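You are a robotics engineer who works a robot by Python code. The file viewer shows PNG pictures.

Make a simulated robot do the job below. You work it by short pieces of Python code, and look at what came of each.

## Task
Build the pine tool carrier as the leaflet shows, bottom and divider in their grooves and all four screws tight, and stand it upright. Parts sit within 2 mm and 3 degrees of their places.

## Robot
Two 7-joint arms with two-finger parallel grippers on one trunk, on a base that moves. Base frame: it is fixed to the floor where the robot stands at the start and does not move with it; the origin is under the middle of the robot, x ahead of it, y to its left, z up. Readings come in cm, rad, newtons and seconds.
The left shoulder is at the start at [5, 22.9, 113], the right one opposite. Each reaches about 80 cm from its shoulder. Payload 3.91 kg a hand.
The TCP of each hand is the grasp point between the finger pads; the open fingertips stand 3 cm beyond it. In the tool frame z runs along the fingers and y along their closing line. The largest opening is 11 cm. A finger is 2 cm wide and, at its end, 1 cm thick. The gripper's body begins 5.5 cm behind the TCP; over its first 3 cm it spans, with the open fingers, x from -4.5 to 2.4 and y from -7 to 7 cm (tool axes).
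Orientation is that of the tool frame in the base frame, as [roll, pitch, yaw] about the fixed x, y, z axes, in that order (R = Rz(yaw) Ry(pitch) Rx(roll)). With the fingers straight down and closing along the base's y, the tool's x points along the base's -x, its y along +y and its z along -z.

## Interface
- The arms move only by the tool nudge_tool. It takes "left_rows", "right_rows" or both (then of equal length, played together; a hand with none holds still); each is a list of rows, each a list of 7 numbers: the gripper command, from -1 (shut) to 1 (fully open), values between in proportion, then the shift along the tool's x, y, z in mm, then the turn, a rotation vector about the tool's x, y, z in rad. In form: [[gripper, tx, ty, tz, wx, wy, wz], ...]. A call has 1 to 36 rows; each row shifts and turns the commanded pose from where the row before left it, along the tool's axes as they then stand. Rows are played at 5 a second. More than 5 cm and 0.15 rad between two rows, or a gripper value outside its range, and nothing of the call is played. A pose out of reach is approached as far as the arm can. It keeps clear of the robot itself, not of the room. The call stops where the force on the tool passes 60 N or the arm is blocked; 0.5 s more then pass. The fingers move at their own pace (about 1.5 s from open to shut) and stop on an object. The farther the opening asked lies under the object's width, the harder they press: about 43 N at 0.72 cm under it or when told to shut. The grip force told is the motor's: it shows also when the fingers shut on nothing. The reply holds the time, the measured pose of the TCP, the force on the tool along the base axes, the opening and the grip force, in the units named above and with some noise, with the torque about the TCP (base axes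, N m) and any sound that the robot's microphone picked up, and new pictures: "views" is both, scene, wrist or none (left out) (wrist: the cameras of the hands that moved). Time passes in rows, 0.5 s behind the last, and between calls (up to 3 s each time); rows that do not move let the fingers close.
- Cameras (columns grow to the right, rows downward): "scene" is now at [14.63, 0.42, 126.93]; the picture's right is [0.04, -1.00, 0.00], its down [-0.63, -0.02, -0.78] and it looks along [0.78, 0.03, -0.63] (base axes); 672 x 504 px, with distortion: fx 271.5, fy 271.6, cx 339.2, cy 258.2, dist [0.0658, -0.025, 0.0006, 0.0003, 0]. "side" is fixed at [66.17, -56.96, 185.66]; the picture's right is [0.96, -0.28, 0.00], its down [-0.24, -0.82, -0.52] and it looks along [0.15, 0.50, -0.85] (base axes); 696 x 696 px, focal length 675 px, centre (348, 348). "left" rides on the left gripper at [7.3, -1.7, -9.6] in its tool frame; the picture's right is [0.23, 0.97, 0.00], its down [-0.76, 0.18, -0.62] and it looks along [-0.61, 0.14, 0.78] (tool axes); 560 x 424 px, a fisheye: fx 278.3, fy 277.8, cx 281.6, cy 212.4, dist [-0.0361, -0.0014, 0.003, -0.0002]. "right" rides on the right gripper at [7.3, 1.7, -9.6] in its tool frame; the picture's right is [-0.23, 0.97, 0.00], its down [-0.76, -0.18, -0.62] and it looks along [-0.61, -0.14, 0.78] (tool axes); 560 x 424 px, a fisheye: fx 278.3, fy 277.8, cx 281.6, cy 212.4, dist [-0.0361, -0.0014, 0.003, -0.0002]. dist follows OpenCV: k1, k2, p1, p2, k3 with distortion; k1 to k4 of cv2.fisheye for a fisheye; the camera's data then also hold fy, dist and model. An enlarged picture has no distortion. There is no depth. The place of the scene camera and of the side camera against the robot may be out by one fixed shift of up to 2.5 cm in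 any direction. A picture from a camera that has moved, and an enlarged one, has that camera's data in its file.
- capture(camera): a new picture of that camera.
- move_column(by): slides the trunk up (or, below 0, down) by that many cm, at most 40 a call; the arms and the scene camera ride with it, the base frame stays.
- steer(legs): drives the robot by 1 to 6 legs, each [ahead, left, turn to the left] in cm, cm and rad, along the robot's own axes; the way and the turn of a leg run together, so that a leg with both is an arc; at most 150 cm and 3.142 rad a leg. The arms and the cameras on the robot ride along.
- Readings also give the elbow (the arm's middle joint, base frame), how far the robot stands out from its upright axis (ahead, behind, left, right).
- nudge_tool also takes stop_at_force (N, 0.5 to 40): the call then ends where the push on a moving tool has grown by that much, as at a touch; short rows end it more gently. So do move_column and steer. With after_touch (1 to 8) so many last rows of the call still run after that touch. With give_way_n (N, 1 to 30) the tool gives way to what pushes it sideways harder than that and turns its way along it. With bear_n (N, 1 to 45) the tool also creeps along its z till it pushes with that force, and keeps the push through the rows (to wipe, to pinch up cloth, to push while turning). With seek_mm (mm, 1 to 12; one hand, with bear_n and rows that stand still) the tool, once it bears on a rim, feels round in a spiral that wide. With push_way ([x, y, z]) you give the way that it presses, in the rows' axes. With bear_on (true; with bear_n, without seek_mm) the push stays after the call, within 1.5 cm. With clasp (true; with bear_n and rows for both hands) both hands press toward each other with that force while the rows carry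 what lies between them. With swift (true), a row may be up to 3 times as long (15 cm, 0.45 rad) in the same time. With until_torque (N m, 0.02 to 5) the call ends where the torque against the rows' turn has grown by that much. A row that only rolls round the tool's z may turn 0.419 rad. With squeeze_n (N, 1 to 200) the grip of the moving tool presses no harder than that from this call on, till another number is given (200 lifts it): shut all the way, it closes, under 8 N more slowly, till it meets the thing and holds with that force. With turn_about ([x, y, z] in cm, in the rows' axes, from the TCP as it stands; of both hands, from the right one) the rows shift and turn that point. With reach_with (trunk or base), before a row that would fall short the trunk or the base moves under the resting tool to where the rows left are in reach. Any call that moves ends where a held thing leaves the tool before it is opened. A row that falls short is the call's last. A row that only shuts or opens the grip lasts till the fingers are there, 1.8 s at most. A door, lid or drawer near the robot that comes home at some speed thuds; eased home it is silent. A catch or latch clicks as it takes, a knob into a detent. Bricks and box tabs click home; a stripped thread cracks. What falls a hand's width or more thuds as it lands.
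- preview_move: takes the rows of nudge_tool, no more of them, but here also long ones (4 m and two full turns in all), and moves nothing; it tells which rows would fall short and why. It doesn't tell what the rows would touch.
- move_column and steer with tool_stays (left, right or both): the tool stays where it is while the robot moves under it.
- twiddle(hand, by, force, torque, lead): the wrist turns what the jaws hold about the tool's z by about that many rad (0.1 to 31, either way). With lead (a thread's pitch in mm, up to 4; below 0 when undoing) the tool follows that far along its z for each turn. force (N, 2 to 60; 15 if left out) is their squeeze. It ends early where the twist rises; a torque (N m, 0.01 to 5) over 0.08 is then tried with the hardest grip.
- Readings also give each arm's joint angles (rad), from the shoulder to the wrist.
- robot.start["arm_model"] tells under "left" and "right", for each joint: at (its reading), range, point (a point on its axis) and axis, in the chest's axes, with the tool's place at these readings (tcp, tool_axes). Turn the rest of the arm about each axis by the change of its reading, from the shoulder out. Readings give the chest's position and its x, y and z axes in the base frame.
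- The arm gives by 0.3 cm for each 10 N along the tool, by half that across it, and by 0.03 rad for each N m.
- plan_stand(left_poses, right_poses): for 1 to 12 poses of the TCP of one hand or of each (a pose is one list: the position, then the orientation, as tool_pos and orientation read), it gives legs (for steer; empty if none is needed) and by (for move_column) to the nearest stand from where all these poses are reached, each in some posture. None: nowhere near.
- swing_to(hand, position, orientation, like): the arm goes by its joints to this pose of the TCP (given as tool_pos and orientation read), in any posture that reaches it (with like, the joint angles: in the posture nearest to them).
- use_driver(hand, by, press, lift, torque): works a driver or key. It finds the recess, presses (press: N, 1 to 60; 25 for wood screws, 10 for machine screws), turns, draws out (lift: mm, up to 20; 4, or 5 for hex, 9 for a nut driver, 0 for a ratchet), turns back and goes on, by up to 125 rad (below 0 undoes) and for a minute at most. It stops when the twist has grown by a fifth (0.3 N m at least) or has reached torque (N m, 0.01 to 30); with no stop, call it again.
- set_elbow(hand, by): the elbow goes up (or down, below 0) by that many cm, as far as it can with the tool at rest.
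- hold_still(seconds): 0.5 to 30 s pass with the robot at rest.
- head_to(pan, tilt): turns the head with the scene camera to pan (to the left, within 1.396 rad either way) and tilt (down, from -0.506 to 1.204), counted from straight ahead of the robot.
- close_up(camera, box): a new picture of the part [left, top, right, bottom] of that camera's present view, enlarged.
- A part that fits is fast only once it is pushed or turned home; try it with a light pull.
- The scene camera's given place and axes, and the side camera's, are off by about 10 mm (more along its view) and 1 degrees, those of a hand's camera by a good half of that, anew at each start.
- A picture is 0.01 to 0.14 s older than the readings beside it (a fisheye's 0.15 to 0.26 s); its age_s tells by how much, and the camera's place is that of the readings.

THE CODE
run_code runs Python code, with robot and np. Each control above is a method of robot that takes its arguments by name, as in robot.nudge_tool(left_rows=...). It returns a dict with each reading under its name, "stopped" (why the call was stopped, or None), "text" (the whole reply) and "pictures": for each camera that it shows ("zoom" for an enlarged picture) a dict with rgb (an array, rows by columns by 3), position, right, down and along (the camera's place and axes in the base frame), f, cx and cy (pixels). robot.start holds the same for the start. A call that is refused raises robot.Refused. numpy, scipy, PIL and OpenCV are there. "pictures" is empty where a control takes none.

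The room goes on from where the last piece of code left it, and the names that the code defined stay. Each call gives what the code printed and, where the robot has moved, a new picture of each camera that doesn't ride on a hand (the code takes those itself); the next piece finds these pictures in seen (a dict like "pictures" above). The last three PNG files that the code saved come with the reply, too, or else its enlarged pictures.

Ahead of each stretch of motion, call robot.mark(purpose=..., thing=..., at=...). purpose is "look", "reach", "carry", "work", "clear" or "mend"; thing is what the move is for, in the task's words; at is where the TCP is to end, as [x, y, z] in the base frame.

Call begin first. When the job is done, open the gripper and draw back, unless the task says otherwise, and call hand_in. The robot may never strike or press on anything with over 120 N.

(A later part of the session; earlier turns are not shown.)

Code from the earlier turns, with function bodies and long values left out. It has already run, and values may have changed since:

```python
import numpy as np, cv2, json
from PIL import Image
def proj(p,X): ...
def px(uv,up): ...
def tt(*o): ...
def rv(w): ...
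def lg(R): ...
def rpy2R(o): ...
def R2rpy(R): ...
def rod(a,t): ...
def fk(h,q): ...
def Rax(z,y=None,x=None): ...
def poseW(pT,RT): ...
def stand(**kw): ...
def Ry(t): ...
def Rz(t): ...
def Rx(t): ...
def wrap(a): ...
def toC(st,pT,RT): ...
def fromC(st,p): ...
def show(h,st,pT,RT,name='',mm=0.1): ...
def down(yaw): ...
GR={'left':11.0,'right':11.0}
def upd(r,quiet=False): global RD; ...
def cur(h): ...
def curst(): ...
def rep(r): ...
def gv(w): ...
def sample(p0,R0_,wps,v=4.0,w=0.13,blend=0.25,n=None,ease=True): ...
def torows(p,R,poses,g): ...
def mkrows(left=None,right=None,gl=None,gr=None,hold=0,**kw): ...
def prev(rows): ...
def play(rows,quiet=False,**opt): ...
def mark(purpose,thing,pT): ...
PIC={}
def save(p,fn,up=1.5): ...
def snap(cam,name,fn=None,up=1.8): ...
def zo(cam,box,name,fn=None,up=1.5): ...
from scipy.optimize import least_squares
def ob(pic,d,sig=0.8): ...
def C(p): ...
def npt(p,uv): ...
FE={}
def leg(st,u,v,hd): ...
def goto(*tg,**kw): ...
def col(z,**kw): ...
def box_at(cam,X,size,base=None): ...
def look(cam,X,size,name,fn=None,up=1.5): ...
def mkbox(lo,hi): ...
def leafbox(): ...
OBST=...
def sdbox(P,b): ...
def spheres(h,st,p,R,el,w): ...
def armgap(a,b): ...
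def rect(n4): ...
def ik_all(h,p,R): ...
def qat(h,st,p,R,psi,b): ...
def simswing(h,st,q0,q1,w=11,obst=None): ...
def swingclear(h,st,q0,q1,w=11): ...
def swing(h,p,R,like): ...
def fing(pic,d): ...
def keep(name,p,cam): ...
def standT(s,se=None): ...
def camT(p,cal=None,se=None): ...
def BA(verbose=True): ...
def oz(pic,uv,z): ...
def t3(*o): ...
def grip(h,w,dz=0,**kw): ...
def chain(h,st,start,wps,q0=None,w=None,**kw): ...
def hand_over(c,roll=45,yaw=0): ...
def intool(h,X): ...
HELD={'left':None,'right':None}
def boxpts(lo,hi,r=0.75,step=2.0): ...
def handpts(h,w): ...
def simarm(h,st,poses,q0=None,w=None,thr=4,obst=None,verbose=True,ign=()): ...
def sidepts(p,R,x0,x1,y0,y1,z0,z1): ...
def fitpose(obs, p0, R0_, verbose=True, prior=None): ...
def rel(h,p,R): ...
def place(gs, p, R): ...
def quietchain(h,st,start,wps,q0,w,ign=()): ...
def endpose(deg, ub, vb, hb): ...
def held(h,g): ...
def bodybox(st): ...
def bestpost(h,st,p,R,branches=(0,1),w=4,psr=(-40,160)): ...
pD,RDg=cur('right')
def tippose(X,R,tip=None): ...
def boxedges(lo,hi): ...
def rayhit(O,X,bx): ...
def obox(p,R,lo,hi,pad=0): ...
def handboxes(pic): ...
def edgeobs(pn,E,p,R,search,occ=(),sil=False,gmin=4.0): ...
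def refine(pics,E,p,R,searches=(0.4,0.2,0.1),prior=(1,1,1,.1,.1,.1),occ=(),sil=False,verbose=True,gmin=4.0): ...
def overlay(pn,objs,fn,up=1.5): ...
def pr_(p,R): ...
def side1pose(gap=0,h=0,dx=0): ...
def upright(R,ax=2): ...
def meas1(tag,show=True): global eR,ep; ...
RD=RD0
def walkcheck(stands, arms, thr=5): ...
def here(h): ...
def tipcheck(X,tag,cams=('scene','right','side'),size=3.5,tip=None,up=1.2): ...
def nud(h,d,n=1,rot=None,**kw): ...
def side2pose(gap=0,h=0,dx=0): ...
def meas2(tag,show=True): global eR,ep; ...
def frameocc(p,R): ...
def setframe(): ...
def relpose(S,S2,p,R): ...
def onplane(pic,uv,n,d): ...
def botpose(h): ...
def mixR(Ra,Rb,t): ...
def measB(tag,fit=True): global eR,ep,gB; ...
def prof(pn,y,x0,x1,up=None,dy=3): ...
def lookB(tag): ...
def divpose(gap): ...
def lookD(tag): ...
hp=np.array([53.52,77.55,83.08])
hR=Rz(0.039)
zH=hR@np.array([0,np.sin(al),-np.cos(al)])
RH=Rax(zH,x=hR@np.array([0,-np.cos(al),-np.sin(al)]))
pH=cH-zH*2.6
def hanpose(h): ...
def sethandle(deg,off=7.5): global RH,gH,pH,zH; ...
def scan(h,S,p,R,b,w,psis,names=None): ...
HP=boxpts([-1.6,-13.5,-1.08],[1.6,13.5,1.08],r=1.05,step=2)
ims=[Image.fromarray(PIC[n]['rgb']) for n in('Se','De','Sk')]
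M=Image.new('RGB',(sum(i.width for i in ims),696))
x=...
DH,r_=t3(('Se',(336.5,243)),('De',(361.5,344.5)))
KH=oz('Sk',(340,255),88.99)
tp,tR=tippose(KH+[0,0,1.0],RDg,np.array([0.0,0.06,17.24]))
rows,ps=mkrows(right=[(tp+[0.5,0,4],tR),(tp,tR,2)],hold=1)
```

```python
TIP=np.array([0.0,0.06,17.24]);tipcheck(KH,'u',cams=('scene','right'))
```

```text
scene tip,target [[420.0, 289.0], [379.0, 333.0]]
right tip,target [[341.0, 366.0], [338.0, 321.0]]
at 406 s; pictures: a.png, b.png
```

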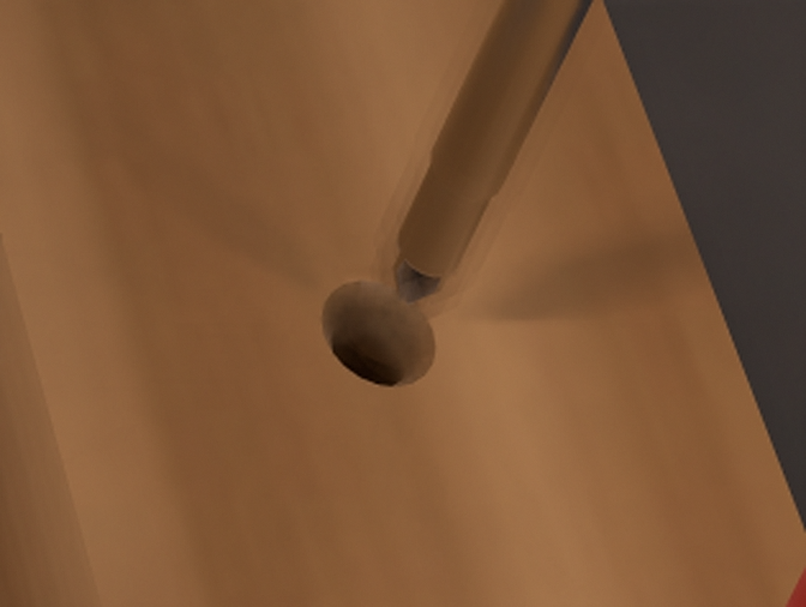

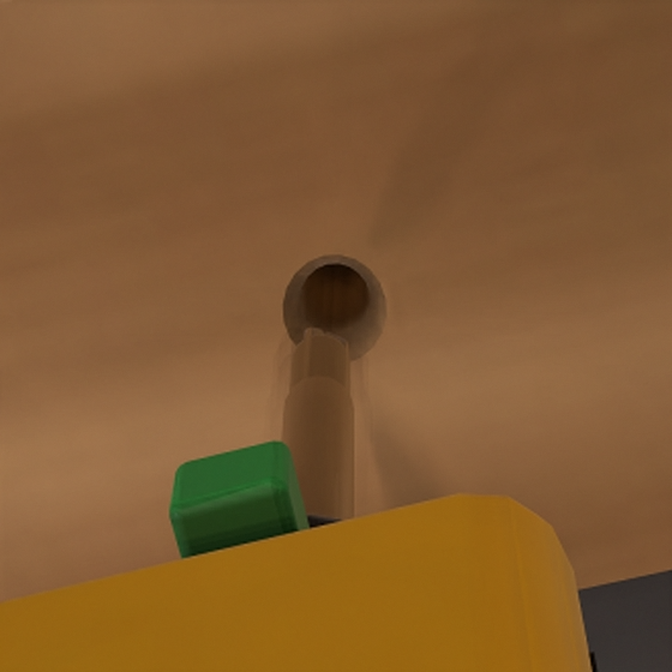

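```python
Xs,r1=t3(('uscene',(378,333)),('uright',(334,308)));Xt,r2=t3(('uscene',(410,303)),('uright',(320,338)))
print(Xs,r1,Xt,r2,Xs-Xt,intool('right',Xt))
d=(Xs-Xt)*[1,1,0];p,R=cur('right')
rows,ps=mkrows(right=[(p+d+[0,0,-0.5],R,0.5),(p+d+[0,0,-6.6],R,1.0),(p+d+[0,0,-7.6],R,0.3)],ease=False)
play(rows,stop_at_force=5)
```

```text
[63.28 -8.48 89.05] [0.06, 0.06] [63.13 -8.53 89.92] [0.08, 0.08] [ 0.15  0.05 -0.87] [ 0.25 -0.1  17.18]
t 410.1 stopped: stopped in row 11 (right hand): the force on the tool changed by as much as was asked; the commanded pose now lies on the row's line, as far along as the tool got | stand [ 23.4   9.6  15.4 126. ]
 L p[53.49 61.41 99.66] z[-0.018, 0.475, -0.88] x[0.038, -0.879, -0.475] w5.43 g0.0 F[-0.6  -0.07  0.1 ] M[-0.01  0.05 -0.01]
    q[ 1.31  1.21 -1.57  1.92  0.97 -1.61  2.1 ] el[ 27.  63. 122.]
 R p[63.4  -8.66 99.93] z[-0.002, 0.004, -1.0] x[-0.008, 1.0, 0.004] w4.17 g42.8 F[ 0.01  0.32 -1.4 ] M[0.04 0.05 0.01]
    q[ 1.05  1.25 -1.25  2.25 -1.81  1.52 -0.34] el[ 52. -36. 121.]
  > right joints allow a turn about the tool's z of: [3.316, -2.618]
  > stopped in row 11 (right hand): the force on the tool changed by as much as was asked; the commanded pose now lies on the row's line, as far along as the tool got
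at 410 s; pictures: scene, side
```

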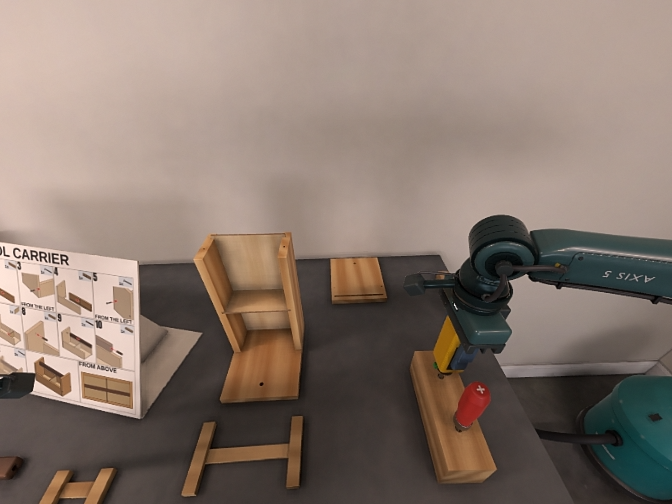

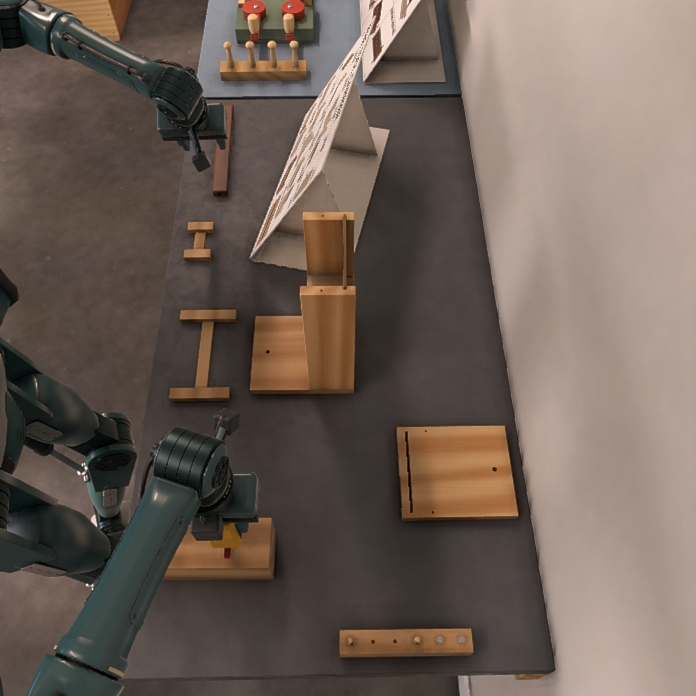

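```python
HELD['right']=None;OBST['yel']=mkbox([61.1,-10.7,89],[65.5,-6.4,104.7])
pr,Rr=cur('right');pD2=(pr.copy(),Rr.copy())
d1=np.array([79.76,-20.99,88.4])
mark('clear','electric driver',pr+[0,0,9.5])
grip('right',6.5)
rows,ps=mkrows(right=[(pr+[0,0,10],Rr,2.5),(np.array([72,-15,108.]),down(90)),(d1+[0,0,7],down(90)),(d1+[0,0,2.2],down(90),2)],gr=lambda i,n:6.5 if i<6 else 2.6,hold=1)
a=simarm('right',curst(),ps['right'],w=6.5);print([np.round(x[0],1).tolist() for x in ps['right'][:8]]);prev(rows)
mark('reach','dowel',d1)
play(rows)
```

```text
t 410.6 stopped: None | stand [ 23.4   9.6  15.4 126. ]
 L p[53.49 61.42 99.66] z[-0.018, 0.475, -0.88] x[0.038, -0.879, -0.475] w5.43 g0.1 F[ 1.44 -0.31 -0.2 ] M[-0.02 -0.02  0.02]
    q[ 1.31  1.21 -1.57  1.92  0.97 -1.61  2.1 ] el[ 27.  63. 122.]
 R p[63.26 -8.55 99.99] z[0.001, 0.004, -1.0] x[-0.008, 1.0, 0.004] w6.5 g0.1 F[-0.44  0.08 -0.7 ] M[-0.02 -0.01 -0.01]
    q[ 1.05  1.25 -1.25  2.25 -1.81  1.52 -0.34] el[ 52. -36. 121.]
  > right joints allow a turn about the tool's z of: [3.316, -2.618]
right n 17 end q [ 0.97  1.12 -1.25  1.4  -1.78  1.31 -1.04] el [ 54. -34. 118.] psi 79 min margin 0.24 maxstep 0.12 {('red', 'finger'): (2.0, 0), ('yel', 'finger'): (1.0, 3), ('yel', 'body'): (1.3, 0), ('rack', 'finger'): (1.2, 15)}
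[[63.3, -8.6, 100.5], [63.3, -8.6, 101.9], [63.3, -8.6, 104.2], [63.4, -8.6, 106.6], [63.9, -9.0, 108.5], [65.6, -10.3, 109.2], [68.4, -12.4, 108.8], [71.2, -14.4, 107.5]]
preview: every row is in reach
t 414.1 stopped: None | stand [ 23.4   9.5  15.4 126. ]
 L p[53.48 61.41 99.66] z[-0.018, 0.475, -0.88] x[0.038, -0.879, -0.475] w5.43 g0.2 F[ 0.51  0.04 -0.1 ] M[ 0.02 -0.06  0.03]
    q[ 1.31  1.21 -1.57  1.92  0.97 -1.61  2.1 ] el[ 27.  63. 123.]
 R p[ 79.84 -20.99  90.63] z[0.002, -0.002, -1.0] x[-0.001, 1.0, -0.002] w2.57 g0.0 F[ 0.61 -0.66 -0.3 ] M[ 0.02  0.01 -0.01]
    q[ 0.97  1.11 -1.25  1.39 -1.79  1.31 -1.04] el[ 54. -34. 118.]
  > right joints allow a turn about the tool's z of: [4.014, -1.92]
at 414 s; pictures: scene, side
```

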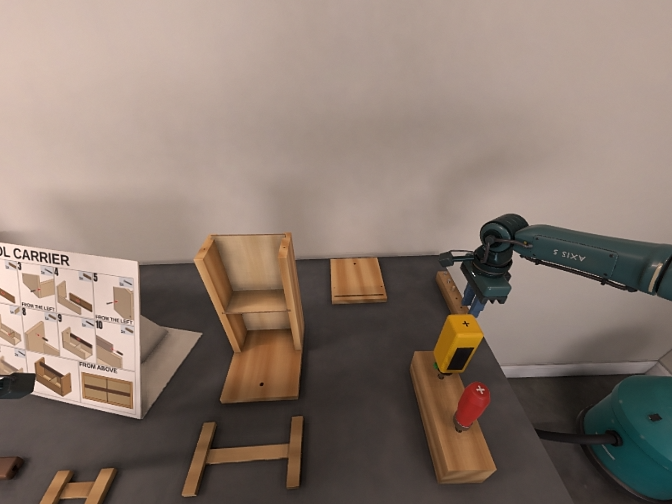

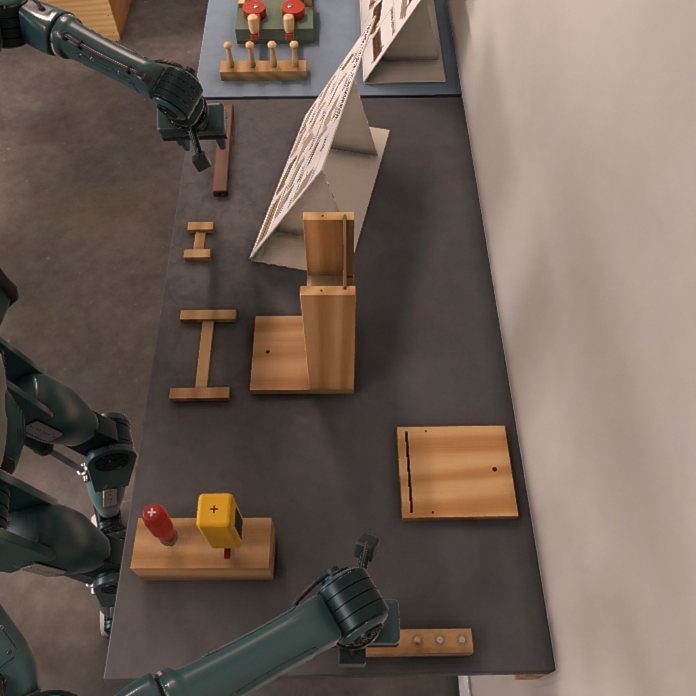

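```python
D1=np.array([79.75,-20.96,86.46]);p,R=cur('right')
look('right',D1+[0,0,1],6,'Rd','a.png',1.6);look('scene',D1+[0,0,1],7,'Sd','b.png',1.4)
w=RD['right_width']
for n,up in(('Rd',1.6),('Sd',1.4)): print(n,np.round((proj(C(n),[D1]+[p+R@np.array(x) for x in([1,-w/2,3],[1,w/2,3],[-1,-w/2,3],[-1,w/2,3])])+.5)*up-.5).tolist())
```

```text
Rd [[456.0, 399.0], [249.0, 395.0], [620.0, 318.0], [331.0, 630.0], [674.0, 564.0]]
Sd [[439.0, 406.0], [425.0, 426.0], [333.0, 242.0], [609.0, 419.0], [512.0, 236.0]]
at 414 s; pictures: a.png, b.png
```

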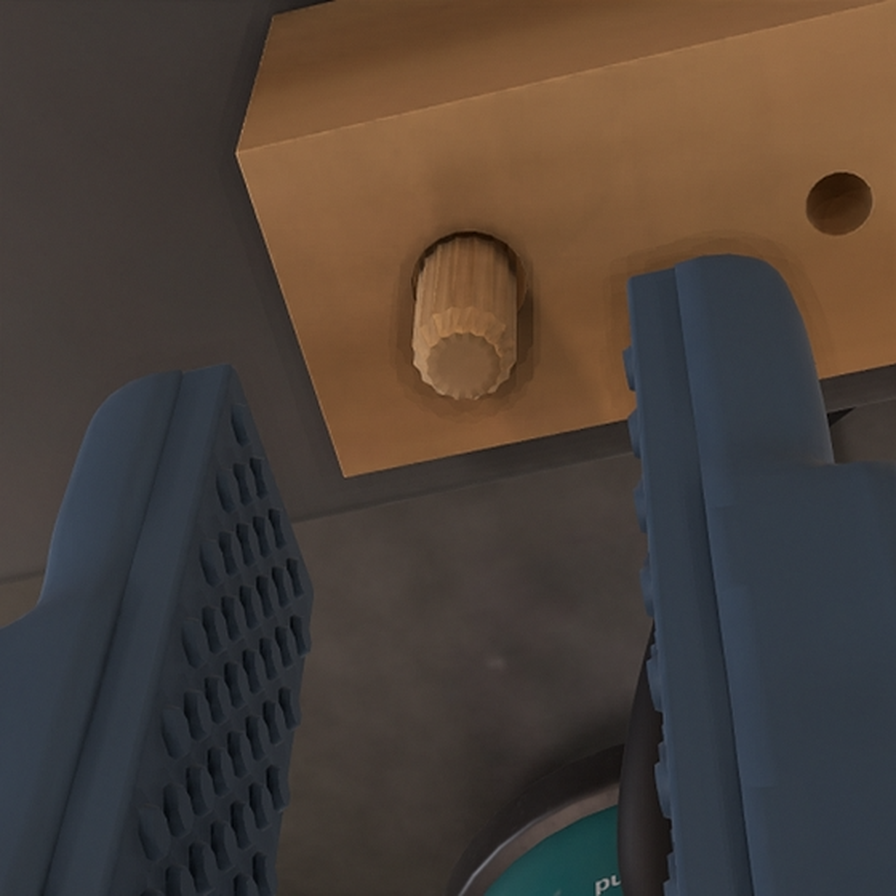

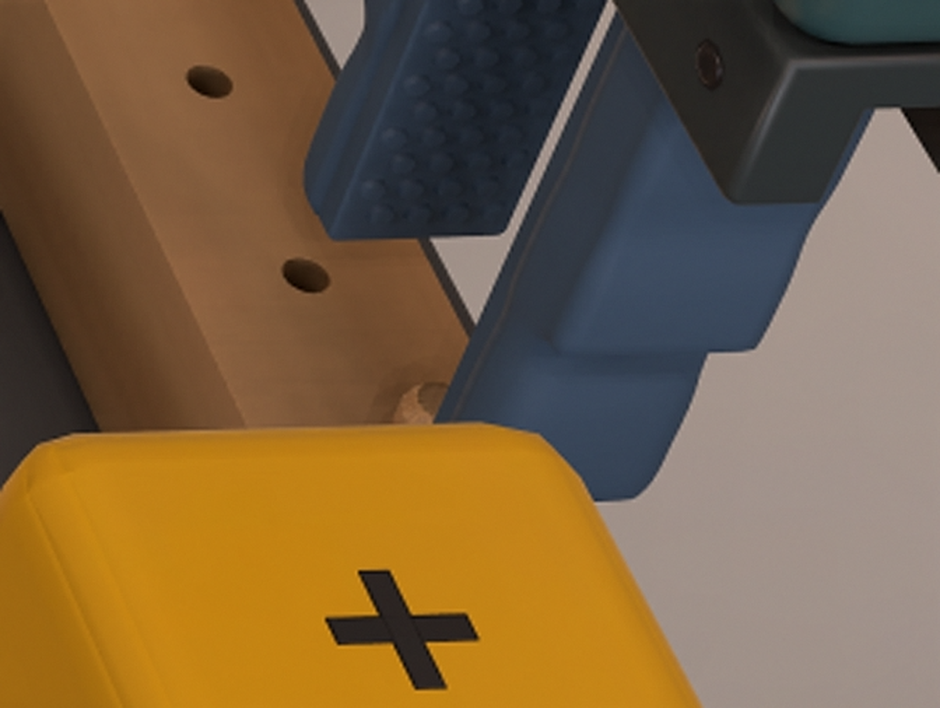

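```python
pr,Rr=cur('right');pl,Rl=cur('left')
rows,ps=mkrows(left=[(pH-zH*5,RH),(pH+[0,0,0.1],RH,1.5)],right=[(pr+[0,0.02,-2.25],Rr)],gl=5.5)
a=simarm('left',curst(),ps['left'],w=5.5);play(rows)
```

```text
left n 9 end q [ 1.11  1.08 -1.71  1.46  0.87 -1.17  2.03] el [ 29.  62. 119.] psi 96 min margin 0.41 maxstep 0.10 {('handle', 'finger'): (1.1, 6), ('table', 'finger'): (0.6, 8)}
t 416.4 stopped: None | stand [ 23.4   9.5  15.4 126. ]
 L p[53.99 68.83 85.49] z[-0.017, 0.466, -0.885] x[0.028, -0.884, -0.466] w5.43 g0.1 F[1.28 0.26 0.  ] M[ 0.    0.   -0.01]
    q[ 1.09  1.09 -1.68  1.46  0.87 -1.18  2.01] el[ 29.  62. 118.]
 R p[ 79.74 -21.03  88.36] z[0.002, -0.002, -1.0] x[-0.001, 1.0, -0.002] w2.57 g0.0 F[-0.51 -0.77  0.  ] M[0.01 0.01 0.  ]
    q[ 0.94  1.09 -1.26  1.35 -1.8   1.26 -1.05] el[ 54. -33. 117.]
  > left joints allow a turn about the tool's z of: [5.236, -1.047]
  > right joints allow a turn about the tool's z of: [4.014, -1.92]
at 416 s; pictures: scene, side
```

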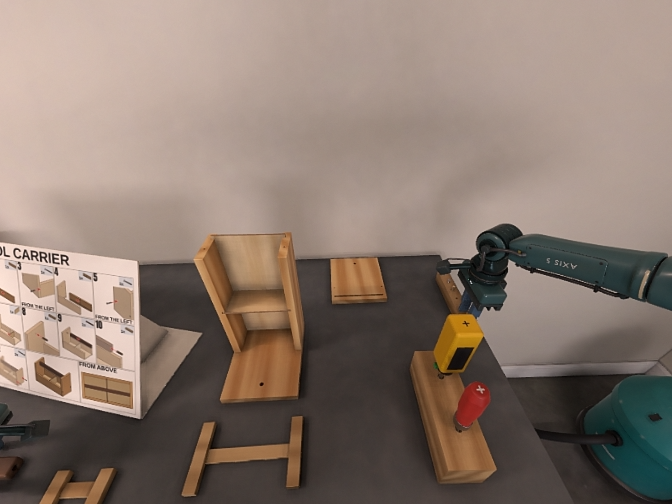

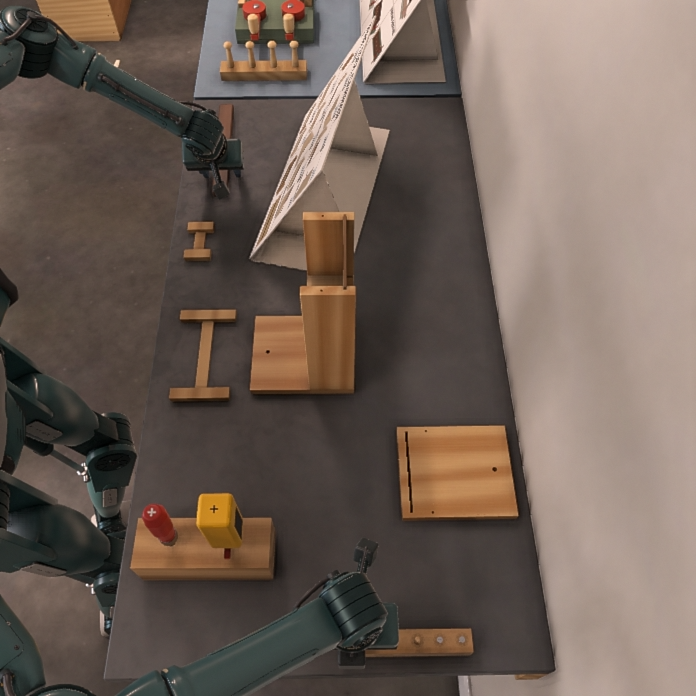

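```python
look('right',D1,6,'Rd','a.png',1.2);p,R=cur('left');look('left',p+R[:,2]*3,10,'Lh','b.png',1.4);look('side',p+R[:,2]*2,14,'Dh2','c.png',1.2)
```

```text
at 416 s; pictures: a.png, b.png, c.png
```

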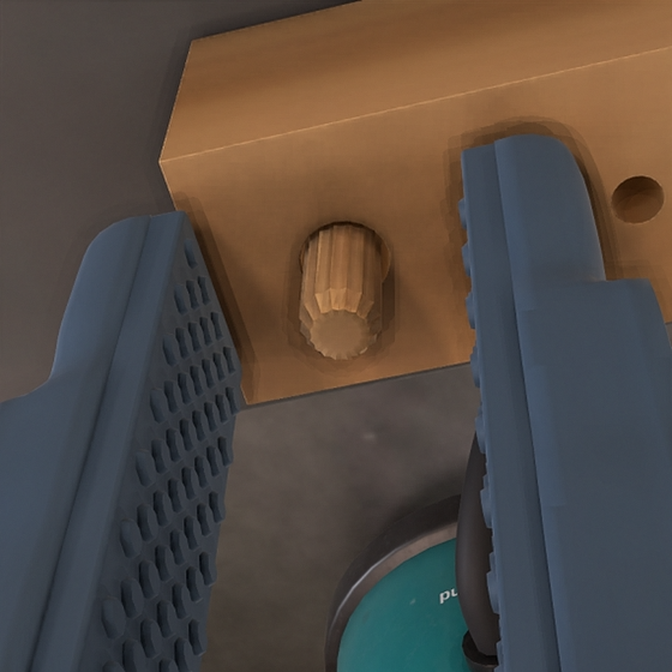

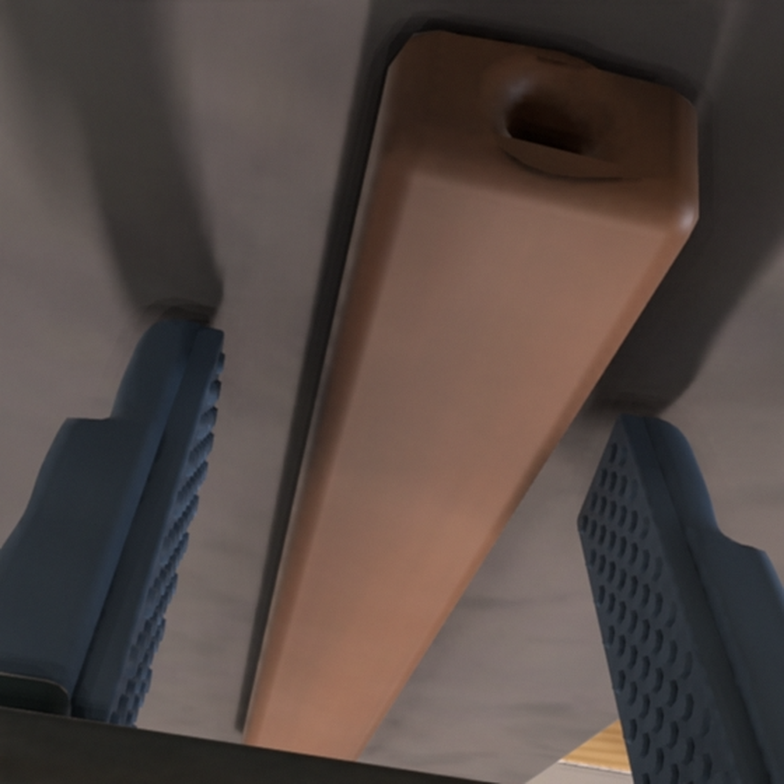

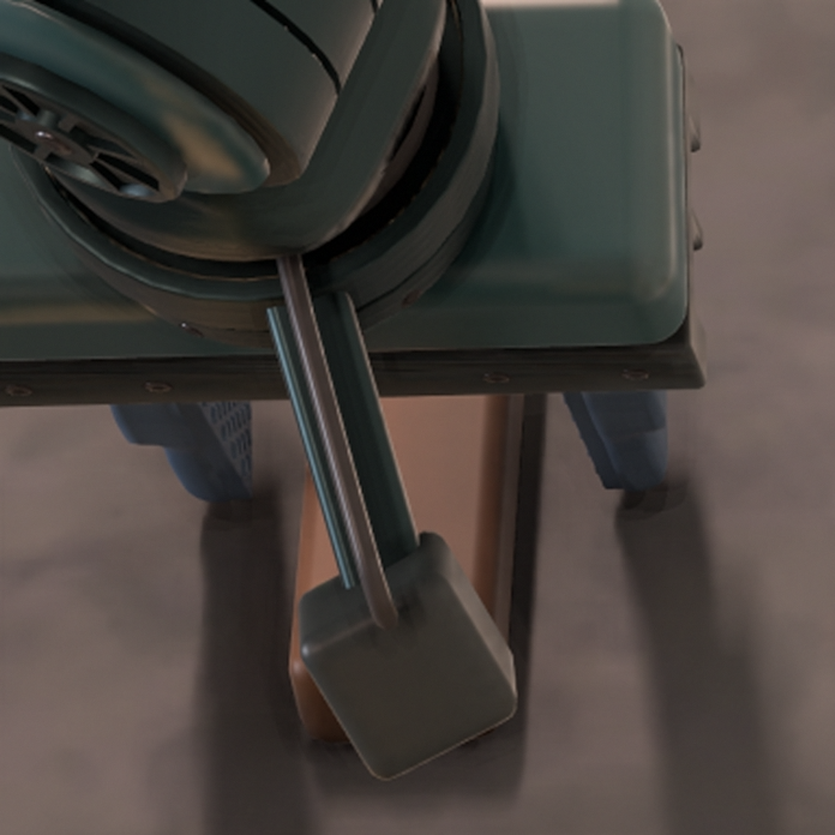

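```python
z0=[0,0,0,0,0,0]
upd(robot.nudge_tool(left_rows=[[-1]+z0],right_rows=[[-1]+z0]));GR['left']=GR['right']=0
st=curst();pr,Rr=cur('right');pl,Rl=cur('left')
HELD['right']=np.array([[0,0,3.5,.4,6],[0,0,4.4,.4,6]])
gH=rel('left',hp,hR);gH=(gH[0]*[1,0,1],Ry(np.arctan2(gH[1][0,1],gH[1][2,1]))@np.array([[0,0,1.],[1,0,0],[0,1,0]]) if False else gH[1]);print(gH)
HL=HP.copy();HL[:,:3]=gH[0]+HP[:,:3]@gH[1].T;HELD['left']=HL;OBST.pop('handle',None)
pP,RP=place(gH,*hanpose(0))
RE=down(160)
wr=[(pr+[0,0,4.5],Rr,2),(np.array([78,-6,104.]),down(105)),(np.array([63.5,12,103.]),down(140)),(DH+[-1.5,-1,12],RE),(DH+[0,0,7],RE,2)]
wait=(np.array([50,56,110.]),RP)
wl=[(pl+[0,-0.5,5],Rl,2),(np.array([52,60,103.]),mixR(Rl,RP,0.45)),wait]
rows,ps=mkrows(left=wl,right=wr,hold=1)
a=simarm('left',st,ps['left']);b=simarm('right',st,ps['right']);print(armgap(a,b));prev(rows)
```

```text
t 417.1 stopped: None | stand [ 23.4   9.5  15.4 126. ]
 L p[54.   68.84 85.48] z[-0.016, 0.466, -0.885] x[0.029, -0.884, -0.466] w3.16 g43.4 F[-0.36  0.52  0.3 ] M[-0.02 -0.01  0.01]
    q[ 1.09  1.09 -1.68  1.46  0.87 -1.18  2.01] el[ 29.  62. 118.]
 R p[ 79.74 -21.04  88.36] z[0.002, -0.002, -1.0] x[-0.001, 1.0, -0.002] w0.63 g43.0 F[-0.07  0.6   0.4 ] M[-0.01  0.01  0.  ]
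    q[ 0.94  1.09 -1.26  1.35 -1.8   1.26 -1.05] el[ 54. -33. 117.]
  > left joints allow a turn about the tool's z of: [5.236, -1.047]
  > right joints allow a turn about the tool's z of: [4.014, -1.92]
(array([-6.6 ,  0.  ,  6.19]), array([[-0.01, -0.88, -0.47],
       [-1.  ,  0.01,  0.  ],
       [ 0.  ,  0.47, -0.88]]))
left n 23 end q [ 1.12  1.36 -1.25  1.4   2.55 -1.72  1.33] el [ 22.  64. 123.] psi 75 min margin 0.29 maxstep 0.12 {('table', 'finger'): (0.8, 0), ('table', 'held'): (0.3, 0), ('div', 'held'): (3.4, 18)}
right n 23 end q [ 1.15  0.06 -1.52  1.27 -1.98  1.47 -1.3 ] el [ 62.  -3. 113.] psi 89 min margin 0.28 maxstep 0.14 {('table', 'finger'): (3.8, 0), ('table', 'held'): (2.0, 0), ('rack', 'finger'): (-0.6, 0), ('rack', 'held'): (-2.0, 0), ('side1', 'body'): (2.1, 14), ('side2', 'body'): (1.5, 21), ('side1', 'wrist'): (3.2, 22), ('side1', 'forearm'): (2.7, 22), ('dvd', 'body'): (1.0, 22), ('yel', 'upper'): (3.1, 21), ('end1', 'held'): (2.2, 22), ('side2', 'wrist'): (3.1, 21), ('yel', 'forearm'): (3.6, 21), ('end1', 'finger'): (4.0, 22), ('side2', 'forearm'): (3.9, 21)}
(20.5, 'held', 'cam')
preview: every row is in reach
at 417 s; pictures: scene, side
```

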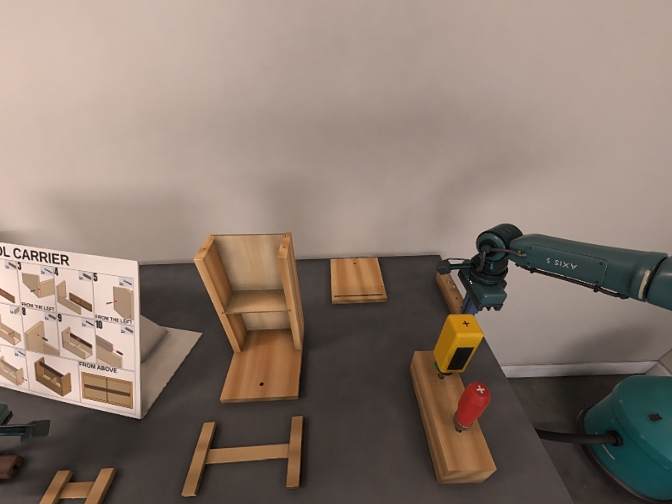

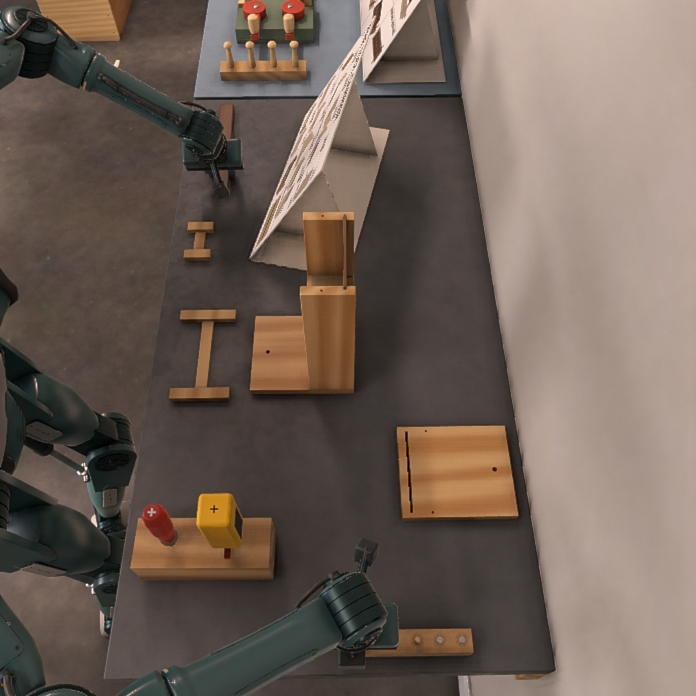

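```python
RE=down(175)
wr=[(pr+[0,0,4.5],Rr,2),(np.array([78,-6,105.]),down(108)),(np.array([62.5,12,105.]),down(150)),(DH+[-2,-1,13],RE),(DH+[0,0,7],RE,2)]
wait=(np.array([53,48,110.]),RP)
wl=[(pl+[0,-0.5,5],Rl,2),(np.array([53,58,103.]),mixR(Rl,RP,0.45)),wait]
rows,ps=mkrows(left=wl,right=wr,hold=1)
a=simarm('left',st,ps['left']);b=simarm('right',st,ps['right']);print(armgap(a,b));prev(rows)
mark('carry','dowel',DH+[0,0,4])
play(rows)
upd(robot.head_to(pan=0.1,tilt=0.8),quiet=True)
```

```text
left n 24 end q [ 1.2   1.31 -1.34  1.62  2.56 -1.48  1.47] el [ 23.  64. 123.] psi 78 min margin 0.30 maxstep 0.11 {('table', 'finger'): (0.8, 0), ('table', 'held'): (0.3, 0), ('div', 'held'): (2.3, 17)}
right n 24 end q [ 1.16  0.06 -1.54  1.27 -1.97  1.46 -1.56] el [ 62.  -3. 114.] psi 90 min margin 0.25 maxstep 0.13 {('table', 'finger'): (3.8, 0), ('table', 'held'): (2.0, 0), ('rack', 'finger'): (-0.6, 0), ('rack', 'held'): (-2.0, 0), ('side1', 'body'): (3.3, 22), ('side1', 'wrist'): (3.2, 23), ('side1', 'forearm'): (2.7, 23), ('side2', 'body'): (2.3, 22), ('end1', 'held'): (2.2, 23), ('side2', 'wrist'): (3.1, 22), ('dvd', 'body'): (2.3, 22), ('yel', 'upper'): (3.4, 23), ('yel', 'forearm'): (3.9, 23), ('end1', 'finger'): (4.0, 23), ('side2', 'forearm'): (3.9, 22)}
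(13.6, 'held', 'cam')
preview: every row is in reach
t 422.1 stopped: None | stand [ 23.4   9.5  15.4 125.6]
 L p[ 53.11  47.92 109.91] z[0.008, -0.884, -0.468] x[-0.007, -0.468, 0.884] w3.15 g43.3 F[-0.09 -0.76 -1.2 ] M[-0.01 -0.    0.01]
    q[ 1.21  1.33 -1.35  1.64  2.57 -1.47  1.48] el[ 23.  64. 123.]
 R p[65.9  26.17 90.4 ] z[-0.003, -0.002, -1.0] x[-0.997, 0.083, 0.003] w0.63 g42.8 F[ 0.67  0.19 -0.9 ] M[-0.02  0.   -0.02]
    q[ 1.17  0.05 -1.54  1.26 -1.95  1.46 -1.56] el[ 62.  -4. 113.]
  > left joints allow a turn about the tool's z of: [4.538, -1.571]
  > right joints allow a turn about the tool's z of: [4.887, -1.396]
at 423 s; pictures: scene, side
```

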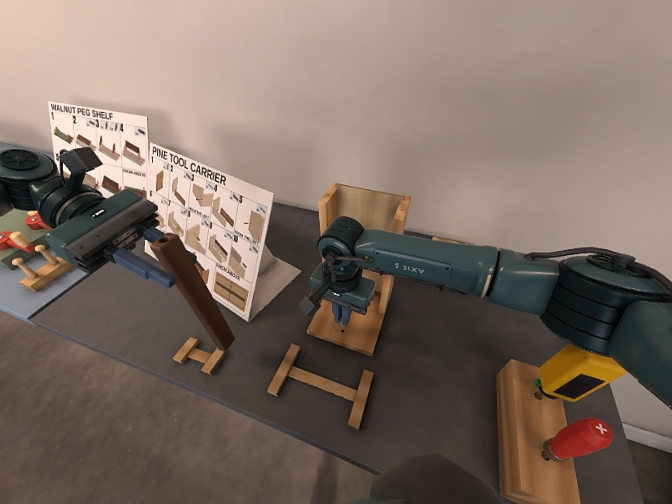

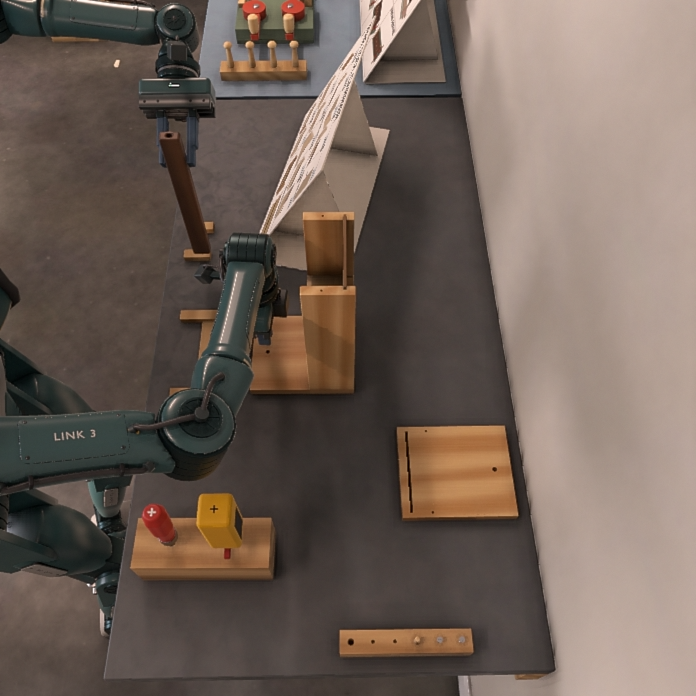

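```python
def lookH(tag,X,cams=('right','scene','side'),size=5,up=1.4):
    for c,fn in zip(cams,('a.png','b.png','c.png')): look(c,X,size,tag+c,fn,up)
lookH('w',DH+[0,0,2.2],size=6)
```

```text
at 423 s; pictures: a.png, b.png, c.png
```

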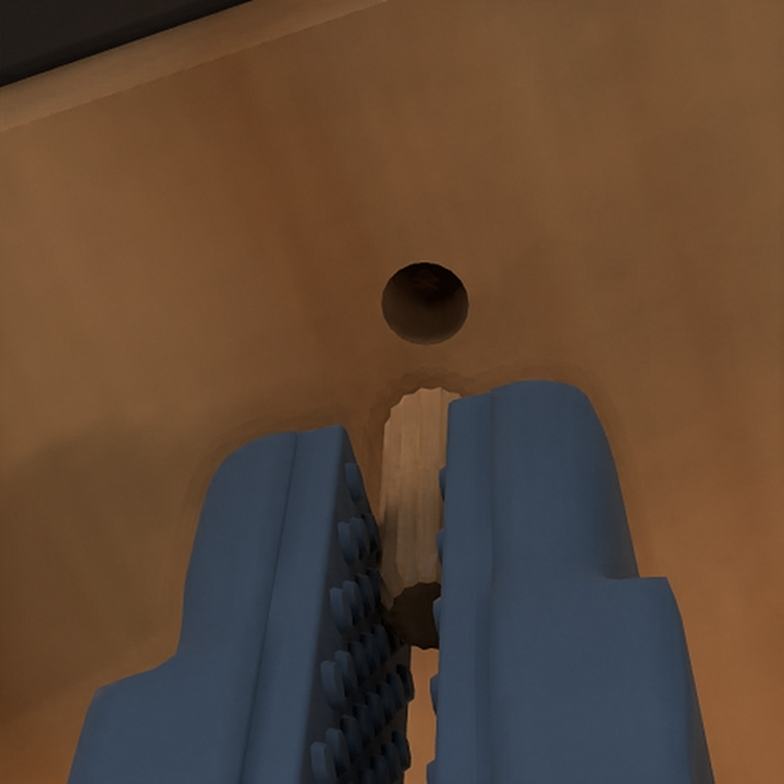

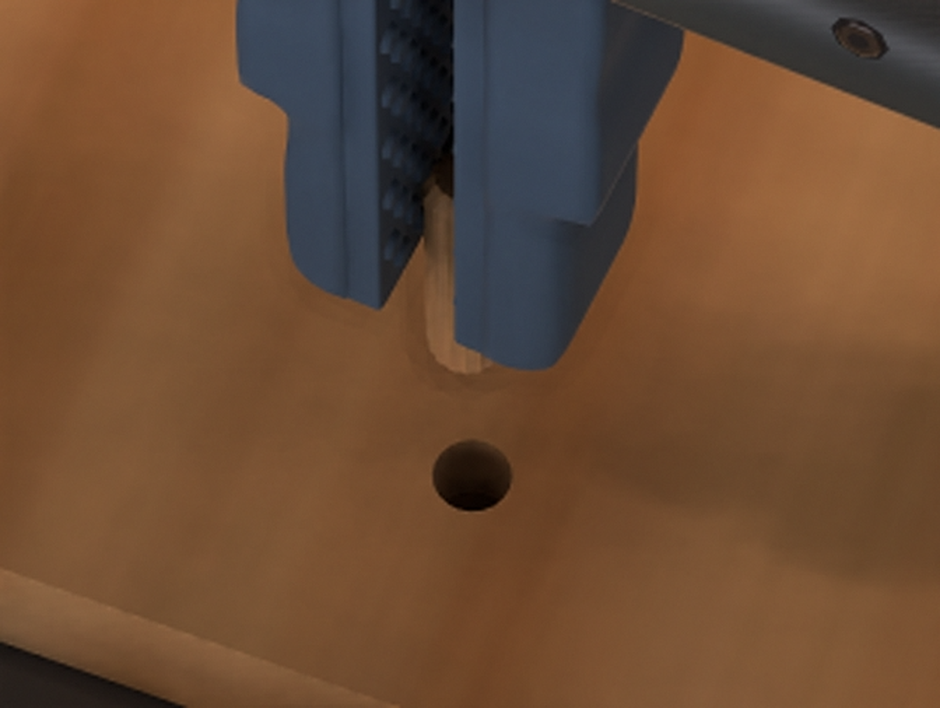

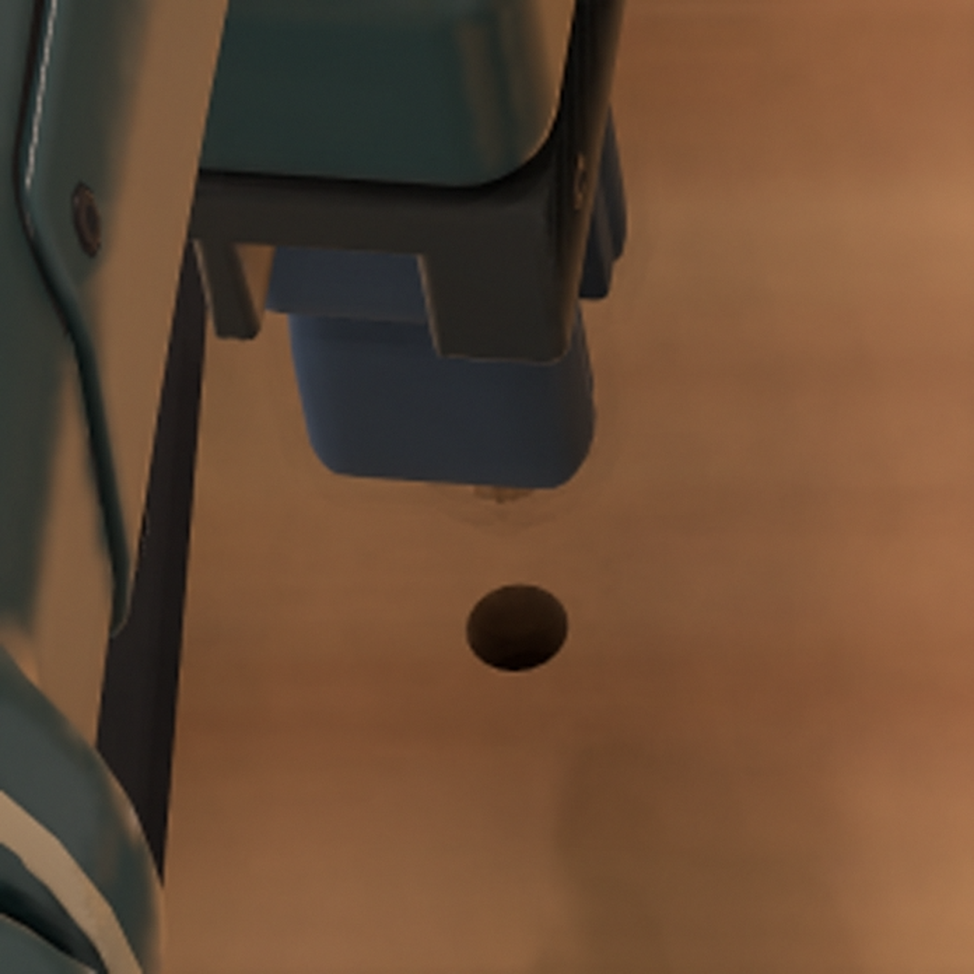

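```python
def reltri(ref,items,x0):
    # items: (pic, ref uv, target uv, offset of the seen point from the wanted one)
    def res(x):
        r=[]
        for pn,ru,tu,off in items:
            up=PIC[pn].get('up',1);q=proj(C(pn),[ref,ref+x+np.array(off)])*up;r+=list((q[1]-q[0])-(np.array(tu,float)-ru))
        return np.array(r)
    s=least_squares(res,np.array(x0,float));print('offset',s.x,'res px',np.round(s.fun,1));return s.x
x=reltri(DH,[('wright',(425,303),(431,432),[0,0,.25]),('wscene',(472,475),(467,337),[0,0,.25]),('wside',(517,627),(501,470),[0,0,0])],[0,0,2])
xt=reltri(DH,[('wright',(425,303),(428,615),[0,0,0]),('wscene',(472,475),(462,172),[0,0,0])],[0,0,5])
print(intool('right',DH+x),intool('right',DH+xt))
look('left',DH+[0,0,2.2],6,'wleft','a.png',1.4)
```

```text
offset [0.08 0.1  2.15] res px [-1.  -0.5 -1.  -0.9  0.5  0.2]
offset [0.12 0.16 5.14] res px [ 0.4  1.5 -0.7  1.9]
[0.02 0.05 4.79] [-0.01  0.11  1.8 ]
at 423 s; pictures: a.png
```

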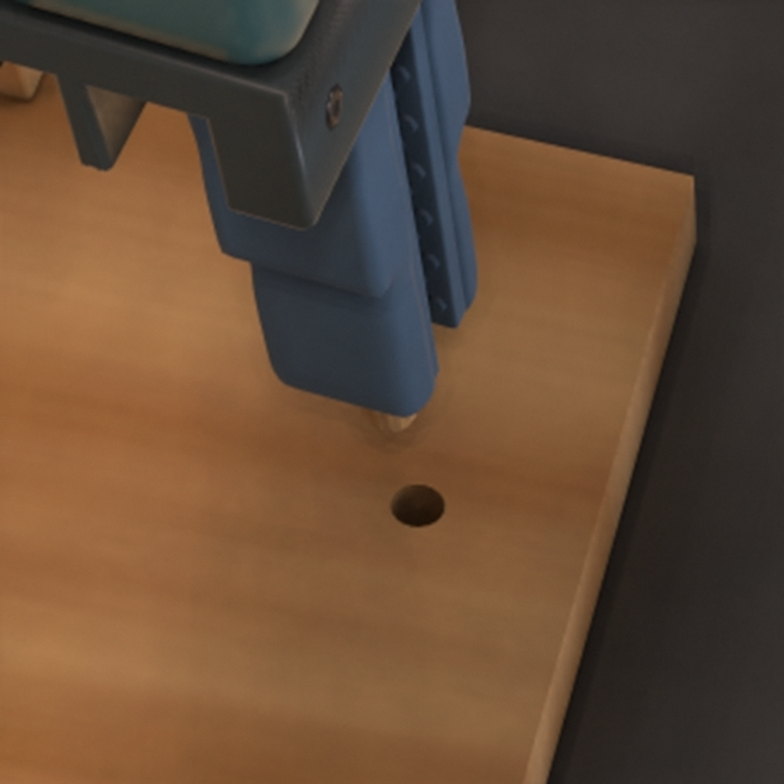

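```python
upd(robot.set_elbow(hand='right',by=5.0),quiet=True)
nud('right',[-0.08,-0.10,-1.75],n=3)
```

```text
t 425.4 stopped: None | stand [ 23.4   9.6  15.4 125.8]
 L p[ 53.13  47.9  109.93] z[0.008, -0.882, -0.47] x[-0.007, -0.47, 0.882] w3.15 g43.4 F[ 0.12 -0.07 -0.7 ] M[ 0.02 -0.02 -0.04]
    q[ 1.2   1.32 -1.35  1.64  2.56 -1.47  1.47] el[ 23.  64. 123.]
 R p[65.81 26.03 88.68] z[-0.001, -0.003, -1.0] x[-0.996, 0.086, 0.001] w0.63 g43.3 F[-0.15  0.16  0.1 ] M[0.02 0.01 0.03]
    q[ 1.31  0.02 -1.81  1.23 -1.75  1.26 -1.53] el[ 63.  -2. 117.]
  > right joints allow a turn about the tool's z of: [4.887, -1.396]
at 425 s; pictures: scene, side
```

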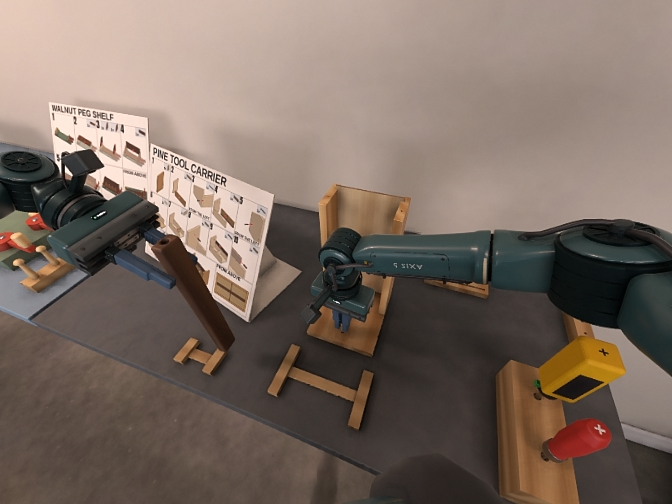

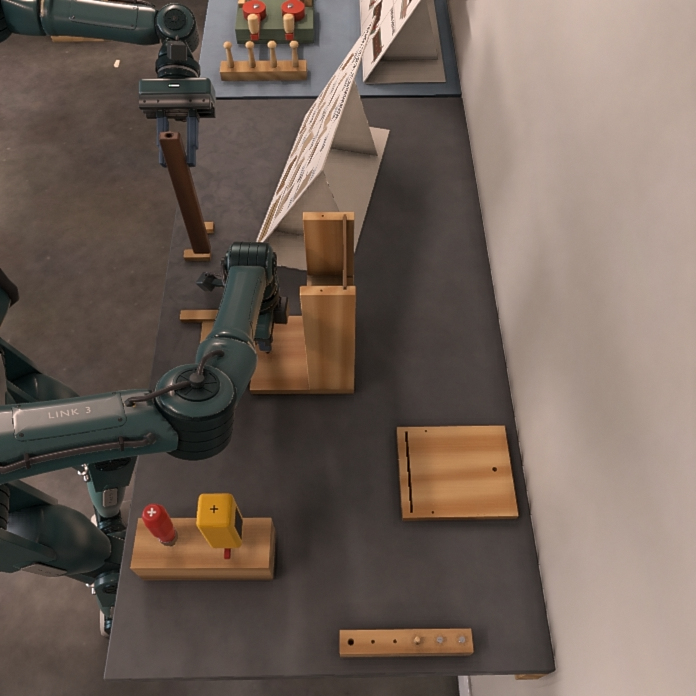

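```python
lookH('w',DH+[0,0,1],cams=('right','scene','left'),size=4)
```

```text
at 425 s; pictures: a.png, b.png, c.png
```

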